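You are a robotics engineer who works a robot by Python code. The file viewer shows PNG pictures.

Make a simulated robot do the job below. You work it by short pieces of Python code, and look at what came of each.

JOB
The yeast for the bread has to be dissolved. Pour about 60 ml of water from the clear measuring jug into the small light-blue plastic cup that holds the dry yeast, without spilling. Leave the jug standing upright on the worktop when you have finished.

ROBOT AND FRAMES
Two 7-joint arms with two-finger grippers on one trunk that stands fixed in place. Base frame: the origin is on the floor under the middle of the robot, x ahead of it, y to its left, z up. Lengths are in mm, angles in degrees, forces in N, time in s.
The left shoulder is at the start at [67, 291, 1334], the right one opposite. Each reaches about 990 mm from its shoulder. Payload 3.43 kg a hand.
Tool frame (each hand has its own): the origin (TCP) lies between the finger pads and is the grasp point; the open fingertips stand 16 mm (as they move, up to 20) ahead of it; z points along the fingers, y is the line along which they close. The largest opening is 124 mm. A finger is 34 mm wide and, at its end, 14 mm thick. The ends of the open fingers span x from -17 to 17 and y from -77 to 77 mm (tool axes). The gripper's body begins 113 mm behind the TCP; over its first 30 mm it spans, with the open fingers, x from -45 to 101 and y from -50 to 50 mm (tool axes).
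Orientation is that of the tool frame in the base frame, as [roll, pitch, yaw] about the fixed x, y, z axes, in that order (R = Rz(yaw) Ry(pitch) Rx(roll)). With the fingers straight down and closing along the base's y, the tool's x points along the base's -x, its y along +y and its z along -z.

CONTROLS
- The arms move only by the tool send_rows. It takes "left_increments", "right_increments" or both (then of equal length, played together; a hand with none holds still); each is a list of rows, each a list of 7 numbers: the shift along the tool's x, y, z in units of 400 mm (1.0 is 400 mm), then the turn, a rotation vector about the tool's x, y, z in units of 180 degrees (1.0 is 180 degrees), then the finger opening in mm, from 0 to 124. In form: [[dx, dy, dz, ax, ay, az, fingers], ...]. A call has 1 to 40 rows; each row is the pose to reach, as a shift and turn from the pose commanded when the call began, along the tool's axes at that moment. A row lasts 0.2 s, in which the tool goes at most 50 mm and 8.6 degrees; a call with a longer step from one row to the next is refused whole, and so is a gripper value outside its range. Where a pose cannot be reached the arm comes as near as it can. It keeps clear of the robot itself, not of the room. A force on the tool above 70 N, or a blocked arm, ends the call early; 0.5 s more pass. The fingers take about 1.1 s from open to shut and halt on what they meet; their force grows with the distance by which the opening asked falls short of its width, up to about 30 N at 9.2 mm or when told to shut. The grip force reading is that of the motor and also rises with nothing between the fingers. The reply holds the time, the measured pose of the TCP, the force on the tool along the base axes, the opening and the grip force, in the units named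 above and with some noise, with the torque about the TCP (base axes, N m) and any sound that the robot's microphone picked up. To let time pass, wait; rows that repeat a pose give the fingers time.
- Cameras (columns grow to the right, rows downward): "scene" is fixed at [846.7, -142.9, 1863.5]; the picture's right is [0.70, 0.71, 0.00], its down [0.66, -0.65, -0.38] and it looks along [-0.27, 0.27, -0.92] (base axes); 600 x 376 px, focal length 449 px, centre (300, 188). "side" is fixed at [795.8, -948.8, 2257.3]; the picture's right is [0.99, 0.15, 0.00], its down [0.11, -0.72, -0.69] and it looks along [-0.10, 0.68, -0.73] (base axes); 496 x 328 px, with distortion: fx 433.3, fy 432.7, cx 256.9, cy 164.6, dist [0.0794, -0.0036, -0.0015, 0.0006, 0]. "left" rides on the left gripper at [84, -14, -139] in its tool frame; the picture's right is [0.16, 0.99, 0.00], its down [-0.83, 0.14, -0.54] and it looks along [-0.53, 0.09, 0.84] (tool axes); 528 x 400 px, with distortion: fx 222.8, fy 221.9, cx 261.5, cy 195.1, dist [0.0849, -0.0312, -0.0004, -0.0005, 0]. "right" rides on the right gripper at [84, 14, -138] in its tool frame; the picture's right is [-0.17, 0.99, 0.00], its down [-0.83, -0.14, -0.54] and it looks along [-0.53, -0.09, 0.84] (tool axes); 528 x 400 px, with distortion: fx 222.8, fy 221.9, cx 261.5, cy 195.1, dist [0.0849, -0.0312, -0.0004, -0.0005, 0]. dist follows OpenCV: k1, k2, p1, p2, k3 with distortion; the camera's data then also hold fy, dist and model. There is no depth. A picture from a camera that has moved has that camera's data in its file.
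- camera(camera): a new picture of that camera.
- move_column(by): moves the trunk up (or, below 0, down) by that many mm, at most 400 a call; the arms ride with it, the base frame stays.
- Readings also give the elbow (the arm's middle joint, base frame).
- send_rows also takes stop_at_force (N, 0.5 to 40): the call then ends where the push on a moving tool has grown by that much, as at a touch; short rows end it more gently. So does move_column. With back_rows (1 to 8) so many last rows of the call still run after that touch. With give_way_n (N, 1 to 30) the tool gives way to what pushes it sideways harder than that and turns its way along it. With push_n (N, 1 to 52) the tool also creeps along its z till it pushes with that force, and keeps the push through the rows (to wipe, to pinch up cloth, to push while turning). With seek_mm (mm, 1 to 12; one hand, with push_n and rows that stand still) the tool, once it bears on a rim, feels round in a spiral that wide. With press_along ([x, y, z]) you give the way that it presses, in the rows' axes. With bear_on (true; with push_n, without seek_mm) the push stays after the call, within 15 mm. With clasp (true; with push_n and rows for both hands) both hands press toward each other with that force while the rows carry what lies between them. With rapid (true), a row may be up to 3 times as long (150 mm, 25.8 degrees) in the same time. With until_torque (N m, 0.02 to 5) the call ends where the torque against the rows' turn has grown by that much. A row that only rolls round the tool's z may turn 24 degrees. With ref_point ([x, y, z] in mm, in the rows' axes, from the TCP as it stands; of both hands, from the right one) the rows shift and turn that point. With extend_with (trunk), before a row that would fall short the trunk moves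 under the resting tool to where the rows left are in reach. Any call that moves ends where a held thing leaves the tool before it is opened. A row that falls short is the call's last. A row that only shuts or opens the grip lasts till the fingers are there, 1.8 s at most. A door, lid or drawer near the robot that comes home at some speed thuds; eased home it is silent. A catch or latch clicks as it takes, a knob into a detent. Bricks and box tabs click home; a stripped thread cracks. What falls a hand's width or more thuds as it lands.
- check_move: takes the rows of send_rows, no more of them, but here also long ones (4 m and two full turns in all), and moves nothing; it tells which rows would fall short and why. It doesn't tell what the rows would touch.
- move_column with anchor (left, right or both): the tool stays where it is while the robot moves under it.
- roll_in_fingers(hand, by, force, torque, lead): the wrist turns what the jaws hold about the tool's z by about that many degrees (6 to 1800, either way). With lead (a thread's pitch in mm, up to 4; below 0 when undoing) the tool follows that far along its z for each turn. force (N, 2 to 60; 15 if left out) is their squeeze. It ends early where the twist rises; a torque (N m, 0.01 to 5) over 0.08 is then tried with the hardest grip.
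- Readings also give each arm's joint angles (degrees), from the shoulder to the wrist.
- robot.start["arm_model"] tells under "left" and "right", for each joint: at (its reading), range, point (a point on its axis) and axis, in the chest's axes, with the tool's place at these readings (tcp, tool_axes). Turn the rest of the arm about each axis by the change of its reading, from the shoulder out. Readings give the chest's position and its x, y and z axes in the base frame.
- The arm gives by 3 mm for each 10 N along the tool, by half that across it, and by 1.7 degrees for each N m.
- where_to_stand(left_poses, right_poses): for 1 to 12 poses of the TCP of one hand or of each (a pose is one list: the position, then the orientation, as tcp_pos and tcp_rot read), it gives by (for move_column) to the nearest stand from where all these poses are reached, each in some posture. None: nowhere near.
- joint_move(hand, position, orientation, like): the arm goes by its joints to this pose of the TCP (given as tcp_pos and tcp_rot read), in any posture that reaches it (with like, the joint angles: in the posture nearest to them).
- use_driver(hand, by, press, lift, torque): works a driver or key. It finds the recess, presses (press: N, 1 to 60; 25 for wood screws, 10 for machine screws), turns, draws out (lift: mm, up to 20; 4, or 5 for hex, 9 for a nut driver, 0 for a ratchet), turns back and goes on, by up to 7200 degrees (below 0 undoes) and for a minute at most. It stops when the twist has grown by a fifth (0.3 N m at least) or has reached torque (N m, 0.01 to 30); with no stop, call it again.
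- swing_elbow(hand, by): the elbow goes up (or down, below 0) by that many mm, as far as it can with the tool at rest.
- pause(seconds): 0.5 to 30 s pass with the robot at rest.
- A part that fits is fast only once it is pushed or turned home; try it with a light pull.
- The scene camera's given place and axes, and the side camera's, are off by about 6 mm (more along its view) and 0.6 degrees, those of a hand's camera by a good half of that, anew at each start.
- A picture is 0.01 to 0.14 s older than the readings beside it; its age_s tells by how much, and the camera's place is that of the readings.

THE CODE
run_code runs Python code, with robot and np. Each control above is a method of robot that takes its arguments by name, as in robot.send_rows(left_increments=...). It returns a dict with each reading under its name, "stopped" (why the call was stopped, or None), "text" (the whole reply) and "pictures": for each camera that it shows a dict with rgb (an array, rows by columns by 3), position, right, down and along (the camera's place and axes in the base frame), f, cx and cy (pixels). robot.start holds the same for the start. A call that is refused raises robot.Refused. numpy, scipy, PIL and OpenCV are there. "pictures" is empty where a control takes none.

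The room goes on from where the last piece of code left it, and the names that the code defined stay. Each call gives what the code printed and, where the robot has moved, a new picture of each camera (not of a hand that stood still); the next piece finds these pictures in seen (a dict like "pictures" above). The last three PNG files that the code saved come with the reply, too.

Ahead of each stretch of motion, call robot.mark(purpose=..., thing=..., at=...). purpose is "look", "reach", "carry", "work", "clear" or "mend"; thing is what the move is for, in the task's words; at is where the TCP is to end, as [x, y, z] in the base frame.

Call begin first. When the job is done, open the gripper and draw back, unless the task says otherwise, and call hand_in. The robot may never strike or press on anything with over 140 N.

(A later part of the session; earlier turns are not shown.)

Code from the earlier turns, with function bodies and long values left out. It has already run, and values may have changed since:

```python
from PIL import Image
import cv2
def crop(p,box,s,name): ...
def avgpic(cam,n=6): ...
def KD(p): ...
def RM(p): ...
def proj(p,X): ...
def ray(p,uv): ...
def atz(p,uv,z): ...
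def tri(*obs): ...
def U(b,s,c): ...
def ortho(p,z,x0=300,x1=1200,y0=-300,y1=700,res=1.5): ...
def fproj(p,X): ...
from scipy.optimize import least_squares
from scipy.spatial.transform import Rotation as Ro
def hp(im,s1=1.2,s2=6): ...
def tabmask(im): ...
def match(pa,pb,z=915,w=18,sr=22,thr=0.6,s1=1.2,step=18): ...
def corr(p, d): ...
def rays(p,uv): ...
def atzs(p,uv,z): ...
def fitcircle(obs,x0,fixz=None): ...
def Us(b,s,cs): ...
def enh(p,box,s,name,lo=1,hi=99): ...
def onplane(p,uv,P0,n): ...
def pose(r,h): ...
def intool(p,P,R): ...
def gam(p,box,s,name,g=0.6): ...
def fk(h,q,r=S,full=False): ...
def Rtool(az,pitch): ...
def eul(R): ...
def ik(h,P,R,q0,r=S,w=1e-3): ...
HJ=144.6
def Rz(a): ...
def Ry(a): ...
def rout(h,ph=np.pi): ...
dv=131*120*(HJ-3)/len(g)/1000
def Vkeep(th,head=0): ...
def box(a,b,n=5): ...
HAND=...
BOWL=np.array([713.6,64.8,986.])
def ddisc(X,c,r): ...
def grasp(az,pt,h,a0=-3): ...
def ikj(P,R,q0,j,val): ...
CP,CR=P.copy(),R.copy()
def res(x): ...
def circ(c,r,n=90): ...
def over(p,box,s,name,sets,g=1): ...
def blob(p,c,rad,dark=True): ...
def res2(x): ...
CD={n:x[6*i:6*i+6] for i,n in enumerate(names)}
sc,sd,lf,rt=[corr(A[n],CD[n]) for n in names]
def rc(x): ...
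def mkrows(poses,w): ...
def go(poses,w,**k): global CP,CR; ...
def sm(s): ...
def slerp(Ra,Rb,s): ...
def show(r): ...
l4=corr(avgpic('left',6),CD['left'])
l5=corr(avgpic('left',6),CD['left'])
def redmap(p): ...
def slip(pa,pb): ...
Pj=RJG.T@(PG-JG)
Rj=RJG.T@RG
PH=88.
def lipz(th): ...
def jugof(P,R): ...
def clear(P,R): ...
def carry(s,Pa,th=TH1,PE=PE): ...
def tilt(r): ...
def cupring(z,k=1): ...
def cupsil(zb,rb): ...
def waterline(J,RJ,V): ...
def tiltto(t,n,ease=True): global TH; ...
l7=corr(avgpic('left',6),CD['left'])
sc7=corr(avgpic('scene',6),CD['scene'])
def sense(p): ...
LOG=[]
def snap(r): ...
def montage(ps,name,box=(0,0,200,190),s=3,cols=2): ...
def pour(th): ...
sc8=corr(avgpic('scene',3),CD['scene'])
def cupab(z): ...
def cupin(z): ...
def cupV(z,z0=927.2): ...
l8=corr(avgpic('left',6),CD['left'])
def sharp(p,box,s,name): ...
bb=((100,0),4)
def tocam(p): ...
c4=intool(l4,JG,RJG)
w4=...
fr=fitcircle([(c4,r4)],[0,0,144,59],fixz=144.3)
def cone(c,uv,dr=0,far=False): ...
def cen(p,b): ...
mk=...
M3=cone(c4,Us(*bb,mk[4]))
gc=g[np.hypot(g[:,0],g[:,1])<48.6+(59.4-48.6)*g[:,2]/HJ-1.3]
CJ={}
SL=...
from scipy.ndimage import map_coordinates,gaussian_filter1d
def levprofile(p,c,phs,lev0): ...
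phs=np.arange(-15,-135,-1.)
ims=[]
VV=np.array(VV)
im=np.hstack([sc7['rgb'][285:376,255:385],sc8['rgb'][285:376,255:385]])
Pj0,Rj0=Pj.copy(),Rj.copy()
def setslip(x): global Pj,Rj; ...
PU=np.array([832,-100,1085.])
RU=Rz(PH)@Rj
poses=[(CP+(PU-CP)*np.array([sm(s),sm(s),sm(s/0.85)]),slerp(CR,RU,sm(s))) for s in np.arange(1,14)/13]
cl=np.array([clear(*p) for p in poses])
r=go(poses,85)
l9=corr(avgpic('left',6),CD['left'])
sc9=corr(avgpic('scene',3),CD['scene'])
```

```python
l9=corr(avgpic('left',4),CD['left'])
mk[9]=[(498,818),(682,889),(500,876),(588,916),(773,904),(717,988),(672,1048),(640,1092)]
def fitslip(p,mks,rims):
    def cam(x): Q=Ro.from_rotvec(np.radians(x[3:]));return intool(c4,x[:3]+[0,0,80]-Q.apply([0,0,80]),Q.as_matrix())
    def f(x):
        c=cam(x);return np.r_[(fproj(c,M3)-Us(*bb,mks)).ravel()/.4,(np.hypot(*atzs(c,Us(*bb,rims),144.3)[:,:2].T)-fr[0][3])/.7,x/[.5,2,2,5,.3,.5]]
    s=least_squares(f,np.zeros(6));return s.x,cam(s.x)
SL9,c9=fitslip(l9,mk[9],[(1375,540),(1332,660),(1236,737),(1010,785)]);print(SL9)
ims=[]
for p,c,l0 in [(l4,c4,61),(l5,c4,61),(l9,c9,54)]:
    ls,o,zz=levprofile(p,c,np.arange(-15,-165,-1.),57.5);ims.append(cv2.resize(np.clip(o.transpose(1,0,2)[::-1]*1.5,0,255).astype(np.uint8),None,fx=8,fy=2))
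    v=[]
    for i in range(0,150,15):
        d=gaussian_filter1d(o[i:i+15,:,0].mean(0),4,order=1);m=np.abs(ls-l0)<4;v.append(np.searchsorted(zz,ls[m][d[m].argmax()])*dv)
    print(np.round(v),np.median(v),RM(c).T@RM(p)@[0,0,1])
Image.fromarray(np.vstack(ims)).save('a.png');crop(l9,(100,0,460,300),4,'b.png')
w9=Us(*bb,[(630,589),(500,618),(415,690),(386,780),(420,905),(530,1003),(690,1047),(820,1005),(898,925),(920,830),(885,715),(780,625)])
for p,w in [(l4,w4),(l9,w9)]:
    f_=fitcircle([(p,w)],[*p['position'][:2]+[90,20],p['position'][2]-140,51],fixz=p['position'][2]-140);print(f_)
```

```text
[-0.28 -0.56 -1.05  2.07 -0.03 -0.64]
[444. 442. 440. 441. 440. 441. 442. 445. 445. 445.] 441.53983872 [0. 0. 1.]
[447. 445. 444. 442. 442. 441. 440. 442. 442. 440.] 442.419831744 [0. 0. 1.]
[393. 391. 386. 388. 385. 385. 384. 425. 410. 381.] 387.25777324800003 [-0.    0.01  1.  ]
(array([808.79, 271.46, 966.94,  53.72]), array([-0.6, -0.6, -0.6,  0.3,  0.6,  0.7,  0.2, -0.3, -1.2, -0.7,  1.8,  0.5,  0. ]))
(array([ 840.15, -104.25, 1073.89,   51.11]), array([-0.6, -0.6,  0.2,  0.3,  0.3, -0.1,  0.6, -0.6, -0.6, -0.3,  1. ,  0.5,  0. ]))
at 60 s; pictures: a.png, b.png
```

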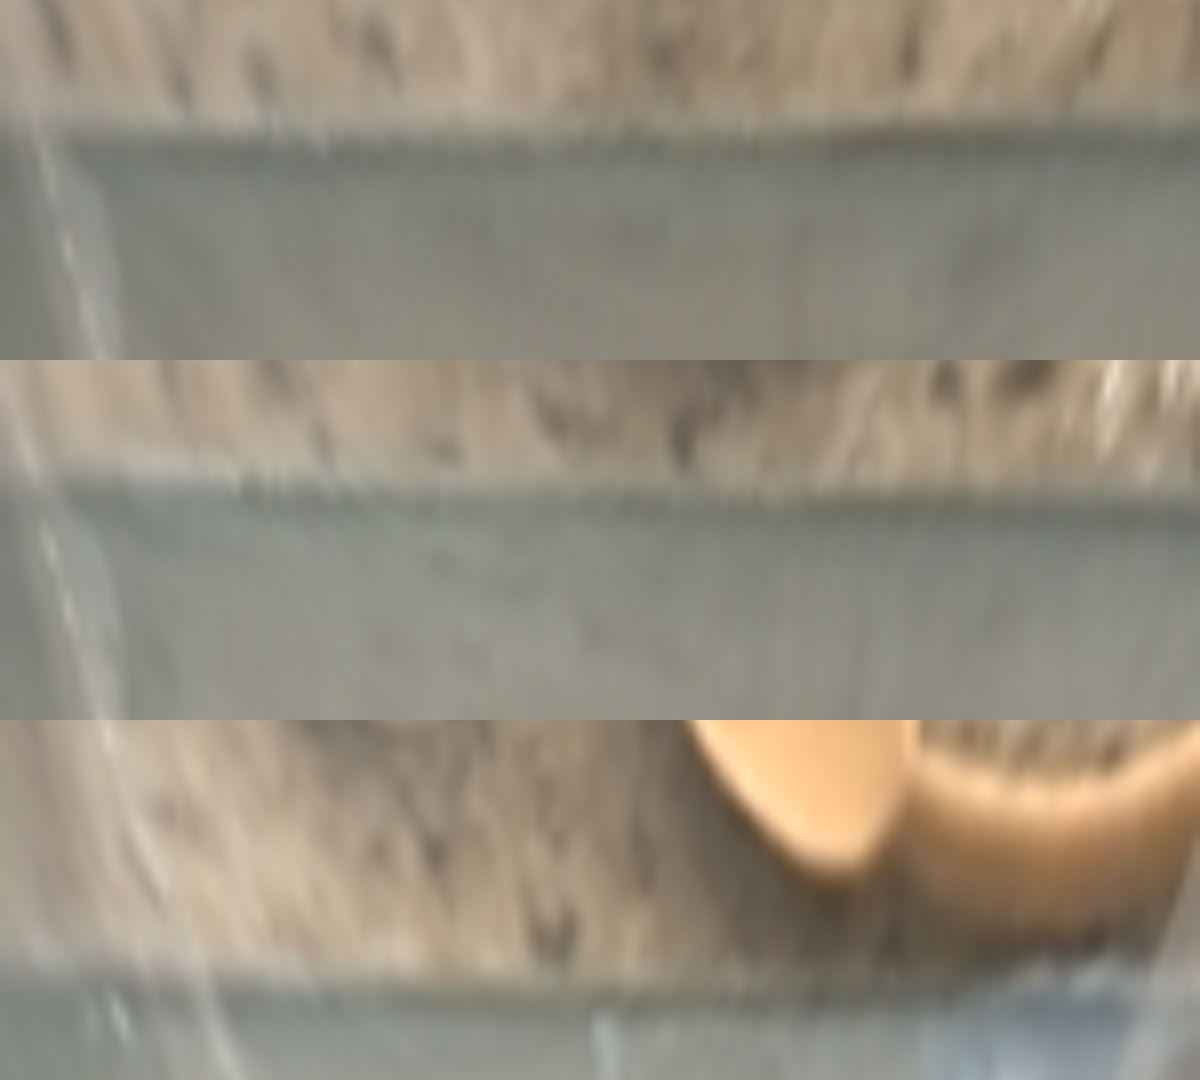

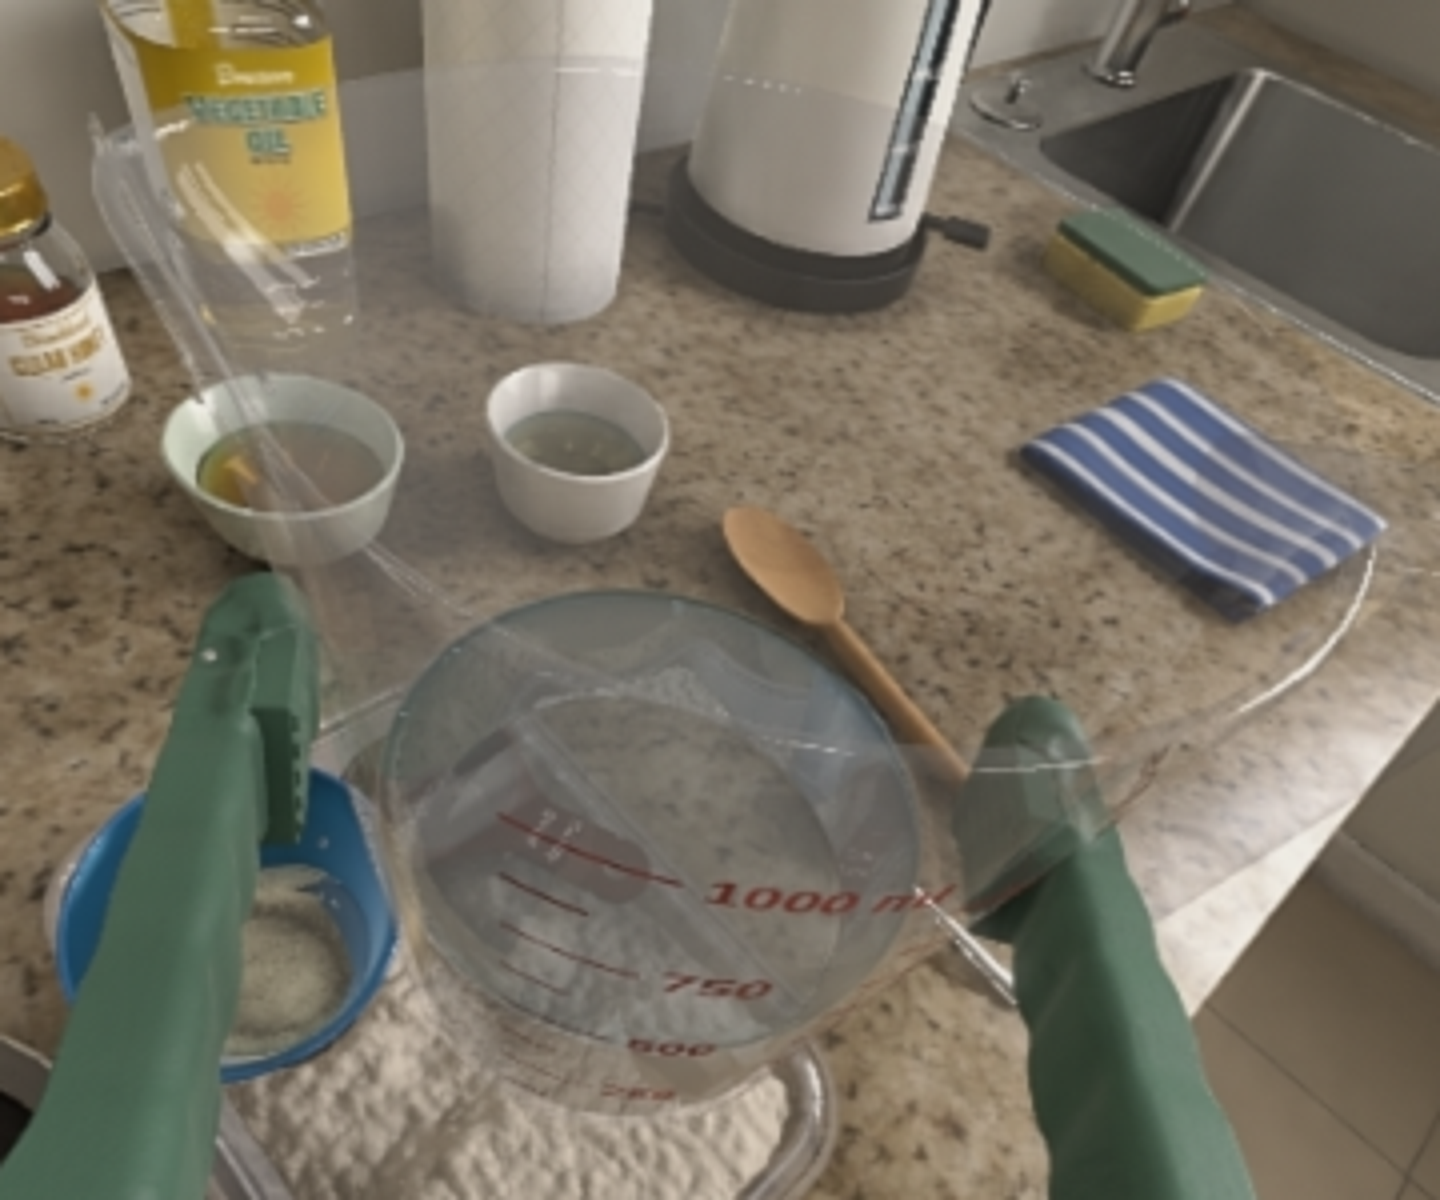

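```python
x_=SL9.copy();x_[3]=2.7;x_[2]=-1.3;setslip(x_)
AZE=113;RD=Rz(AZE)@Rj;PD=np.array([801,273,911.])+Rz(AZE)@Pj;PA=PD+[0,0,7]
poses=[]
for s in np.arange(1,27)/26:
    P=CP+(PA-CP)*sm(s/0.85);P[2]=CP[2]+(PA[2]-CP[2])*sm((s-0.55)/0.45);poses.append((P,slerp(CR,RD,sm(s/0.95))))
cl=np.array([clear(*p) for p in poses]);print(cl.min(0),PD)
ck=robot.check_move(left_increments=mkrows(poses+[(PD,RD)],85))['text'];print(ck)
assert cl[:,:4].min()>12 and 'every row' in ck
robot.mark(purpose='carry',thing='clear measuring jug',at=PD.round().tolist())
r=go(poses,85);show(r)
if not r['stopped']:
    r=go([(PD+[0,0,h],RD) for h in (5,3,1.5,0,-1,-2,-2.5)],85,stop_at_force=4);show(r)
l10=corr(avgpic('left',2),CD['left']);print(slip(l9,l10))
```

```text
[ 33.  32.  78.  24. 918.] [795.47 273.46 978.05]
every row is in reach
time_s: 70.0
left_tcp_pos: [796.0, 274.4, 985.3]
left_tcp_rot: [179.8, -67.5, 24.2]
left_ft_force: [0.3, -0.2, -5.5]
left_wrist_torque: [0.03, 0.04, 0.01]
left_width: 123.1
left_gripper_force: 28.1
left_joint angles: [93.3, 29.3, -95.7, 84.4, -11.3, -76.7, -65.0]
left_elbow: [395.0, 451.0, 1208.1]
left joints allow a turn about the tool's z of: [190.0, -340.0]
chest position: [50.2, -0.2, 1342.9]
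time_s: 71.8
left_tcp_pos: [795.4, 275.3, 977.7]
left_tcp_rot: [179.6, -67.7, 24.5]
left_ft_force: [-0.5, 0.3, -2.6]
left_wrist_torque: [0.03, -0.13, 0.01]
left_width: 123.1
left_gripper_force: 28.1
left_joint angles: [93.5, 28.7, -97.5, 83.5, -10.1, -76.4, -64.3]
left_elbow: [396.6, 447.3, 1204.1]
left joints allow a turn about the tool's z of: [190.0, -340.0]
chest position: [49.1, -0.8, 1343.4]
[[ 0.05 -0.95  0.99]
 [-0.05 -0.45  0.96]]
at 73 s; pictures: scene, left, side
```

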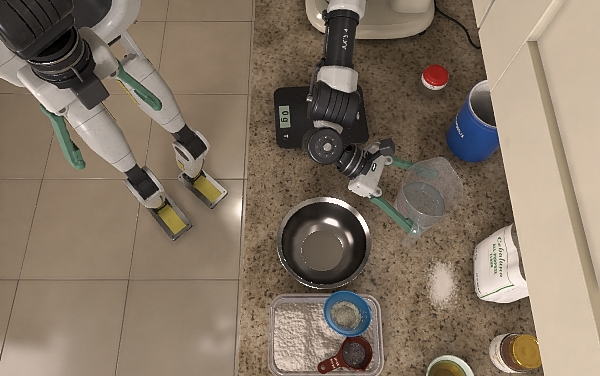

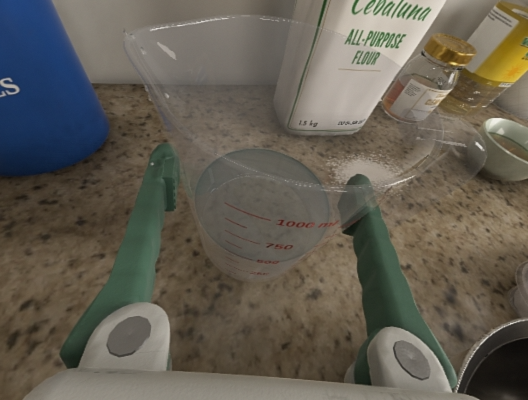

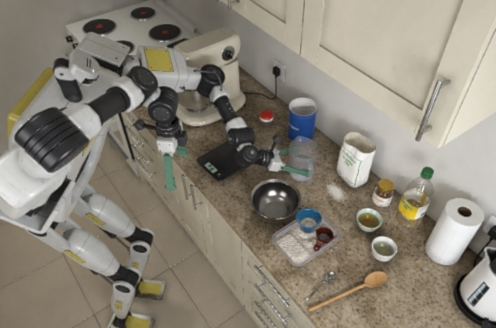

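```python
PB=PD+Rz(24)@[-110,0,60]
robot.mark(purpose='clear',thing='clear measuring jug',at=PB.round().tolist())
r=robot.swing_elbow(hand='left',by=100);show(r)
r=go([(CP,CR)]*2,124);show(r);print(CP)
```

```text
time_s: 75.6
left_tcp_pos: [795.7, 273.8, 977.8]
left_tcp_rot: [179.1, -67.7, 25.2]
left_ft_force: [-0.6, 1.6, -0.2]
left_wrist_torque: [-0.09, -0.07, -0.01]
left_width: 122.2
left_gripper_force: 26.5
left_joint angles: [111.9, 15.6, -123.5, 78.2, -53.6, -63.4, -2.3]
left_elbow: [446.3, 369.7, 1299.0]
chest position: [48.9, -0.1, 1340.9]
time_s: 77.9
left_tcp_pos: [795.7, 272.5, 976.4]
left_tcp_rot: [179.1, -67.7, 25.2]
left_ft_force: [0.6, 0.2, -0.2]
left_mean force: [0.03, -0.24, -0.67]
left_wrist_torque: [0.01, 0.01, 0.02]
left_width: 123.7
left_gripper_force: 0.0
left_joint angles: [111.8, 15.6, -123.3, 78.1, -53.5, -63.5, -2.5]
left_elbow: [444.6, 366.4, 1296.8]
left joints allow a turn about the tool's z of: [190.0, -360.0]
chest position: [48.2, 0.2, 1340.8]
[795.47 273.46 975.55]
at 78 s; pictures: scene, side
```

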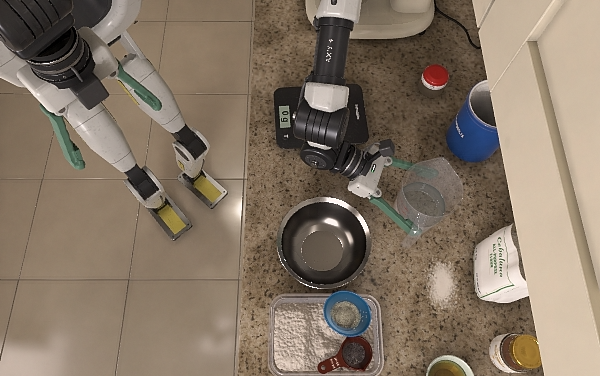

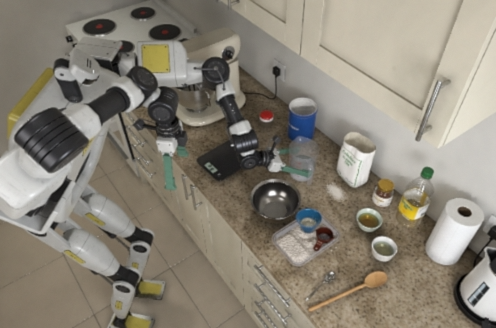

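```python
PB=CP+Rz(24.7)@[-115,0,68];RB=Rtool(24,33);poses=[]
for s in np.arange(1,14)/13:
    u=sm(s**1.25);P=CP+(PB-CP)*u;P[2]=CP[2]+(PB[2]-CP[2])*u**1.7;poses.append((P,slerp(CR,RB,sm((u-0.15)/0.85))))
print([round(ddisc(HAND@R.T+P,BOWL,96)) for P,R in poses])
ck=robot.check_move(left_increments=mkrows(poses,124))['text'];print(ck);assert 'every row' in ck
robot.mark(purpose='clear',thing='clear measuring jug',at=PB.round().tolist())
r=go(poses,124);show(r)
scE=avgpic('scene',4);sdE=avgpic('side',3)
Image.fromarray(np.hstack([sc['rgb'][:,240:560],scE['rgb'][:,240:560]])).resize((1600,940),Image.BICUBIC).save('a.png')
Image.fromarray(np.hstack([sc['rgb'][280:376,262:392],scE['rgb'][280:376,262:392]])).resize((1560,576),Image.BICUBIC).save('b.png')
Image.fromarray(np.hstack([sd['rgb'][120:280,240:370],sdE['rgb'][120:280,240:370]])).resize((1300,800),Image.BICUBIC).save('c.png')
```

```text
[18, 17, 16, 15, 15, 18, 18, 19, 20, 20, 24, 31, 34]
every row is in reach
time_s: 86.1
left_tcp_pos: [690.9, 225.9, 1043.0]
left_tcp_rot: [179.9, -57.0, 24.1]
left_ft_force: [-0.7, 0.5, 0.0]
left_wrist_torque: [0.0, -0.02, 0.0]
left_width: 123.7
left_gripper_force: 0.0
left_joint angles: [127.4, 9.4, -126.2, 101.4, -82.7, -44.5, 34.2]
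left_elbow: [445.4, 326.5, 1403.9]
left joints allow a turn about the tool's z of: [210.0, -130.0]
chest position: [48.1, 0.4, 1341.3]
at 89 s; pictures: scene, left, side, a.png, b.png, c.png
```

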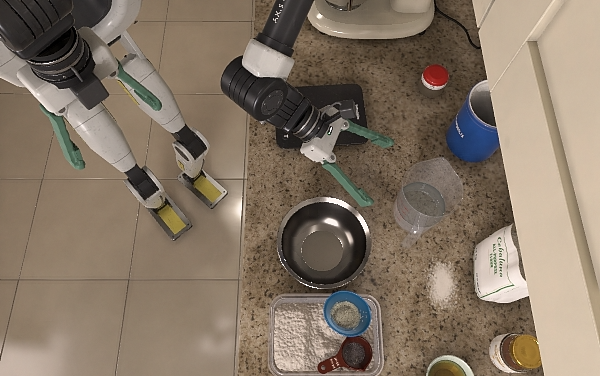

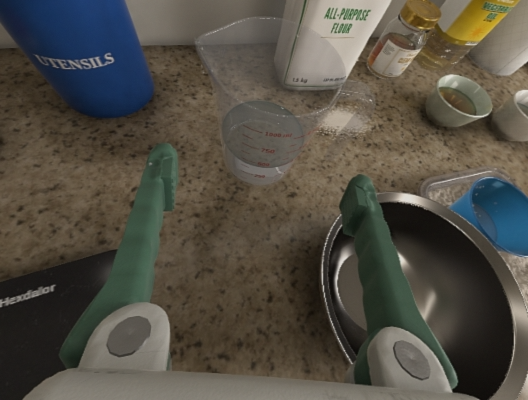

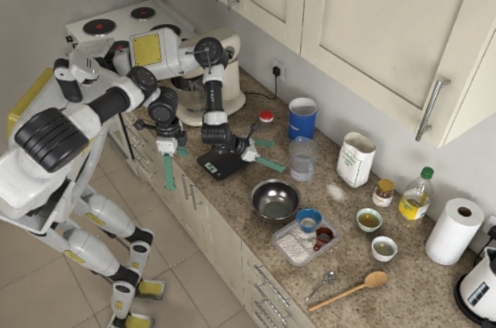

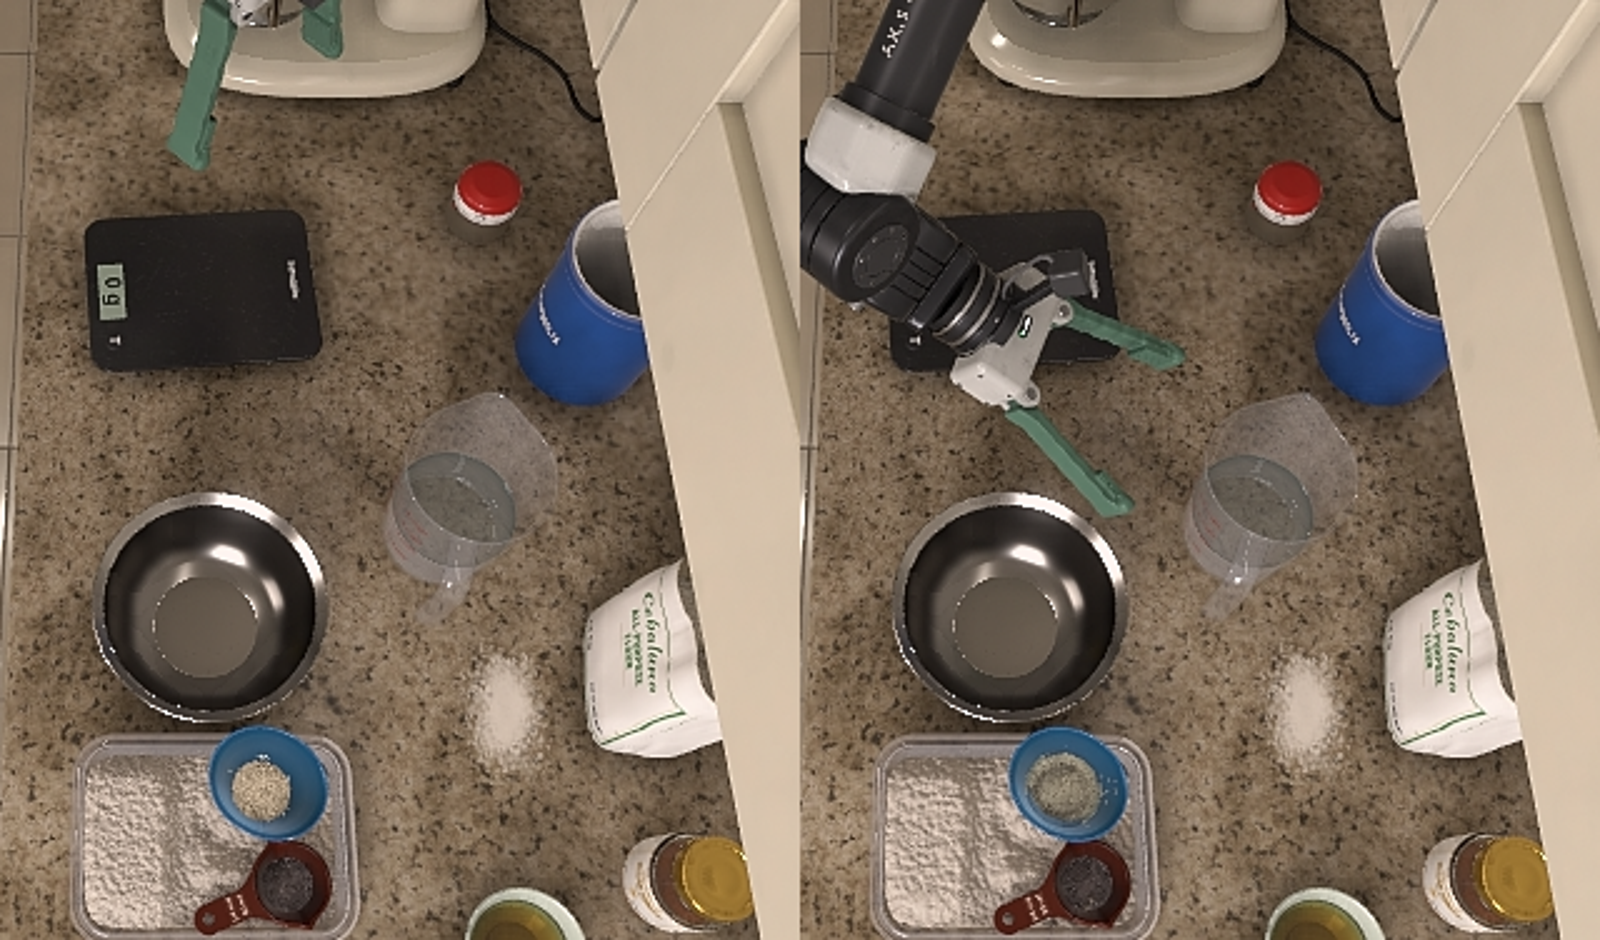

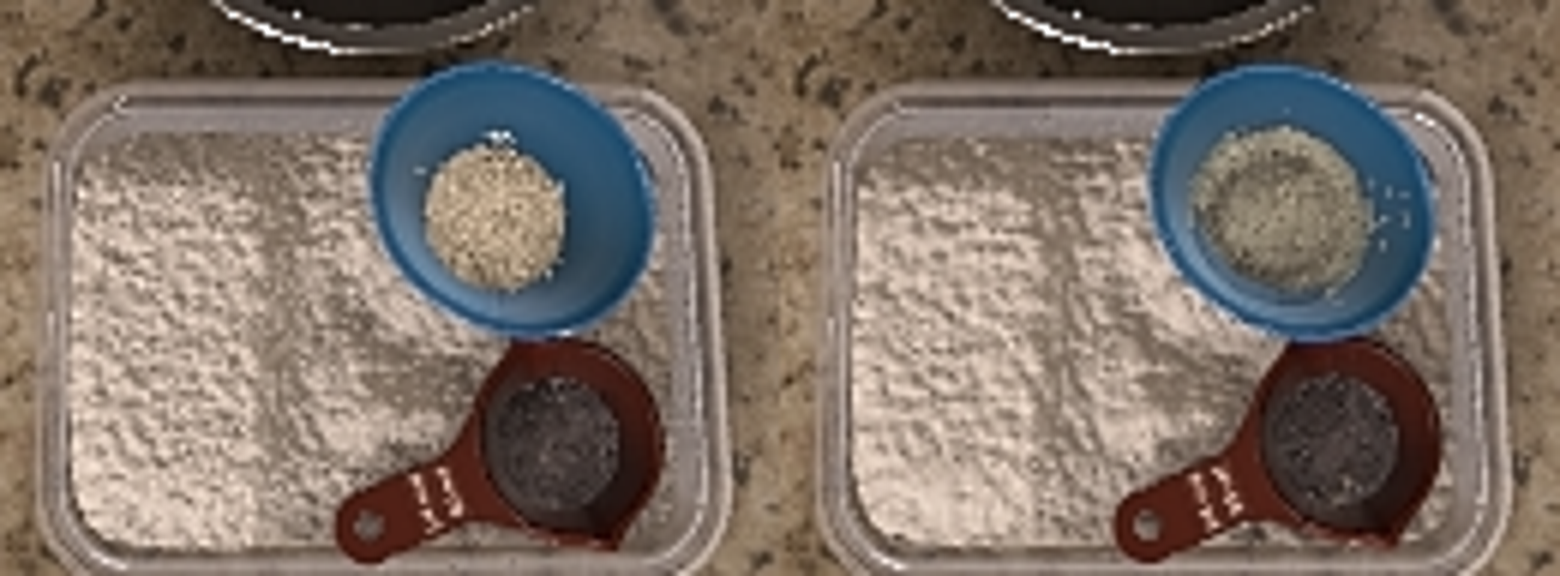

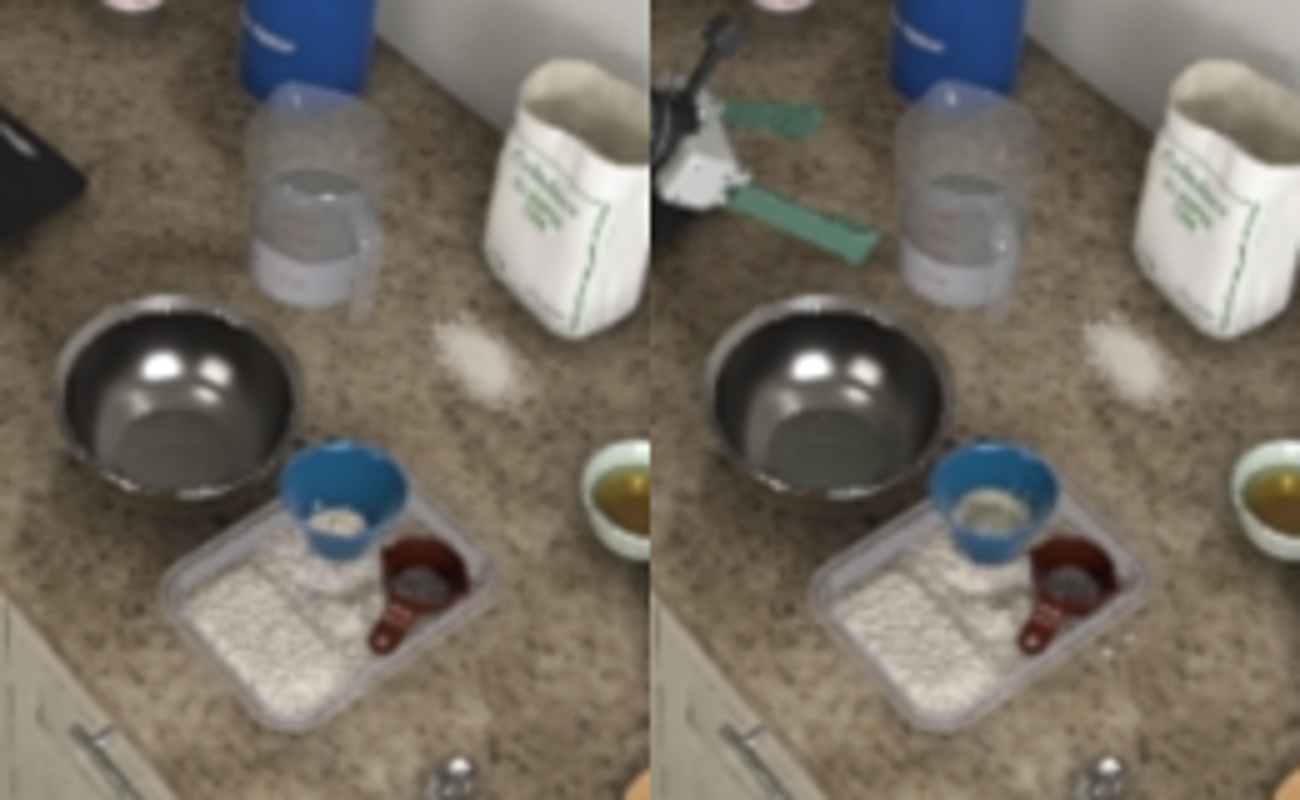

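Request:
hand_in()

```text
Handed in.
```

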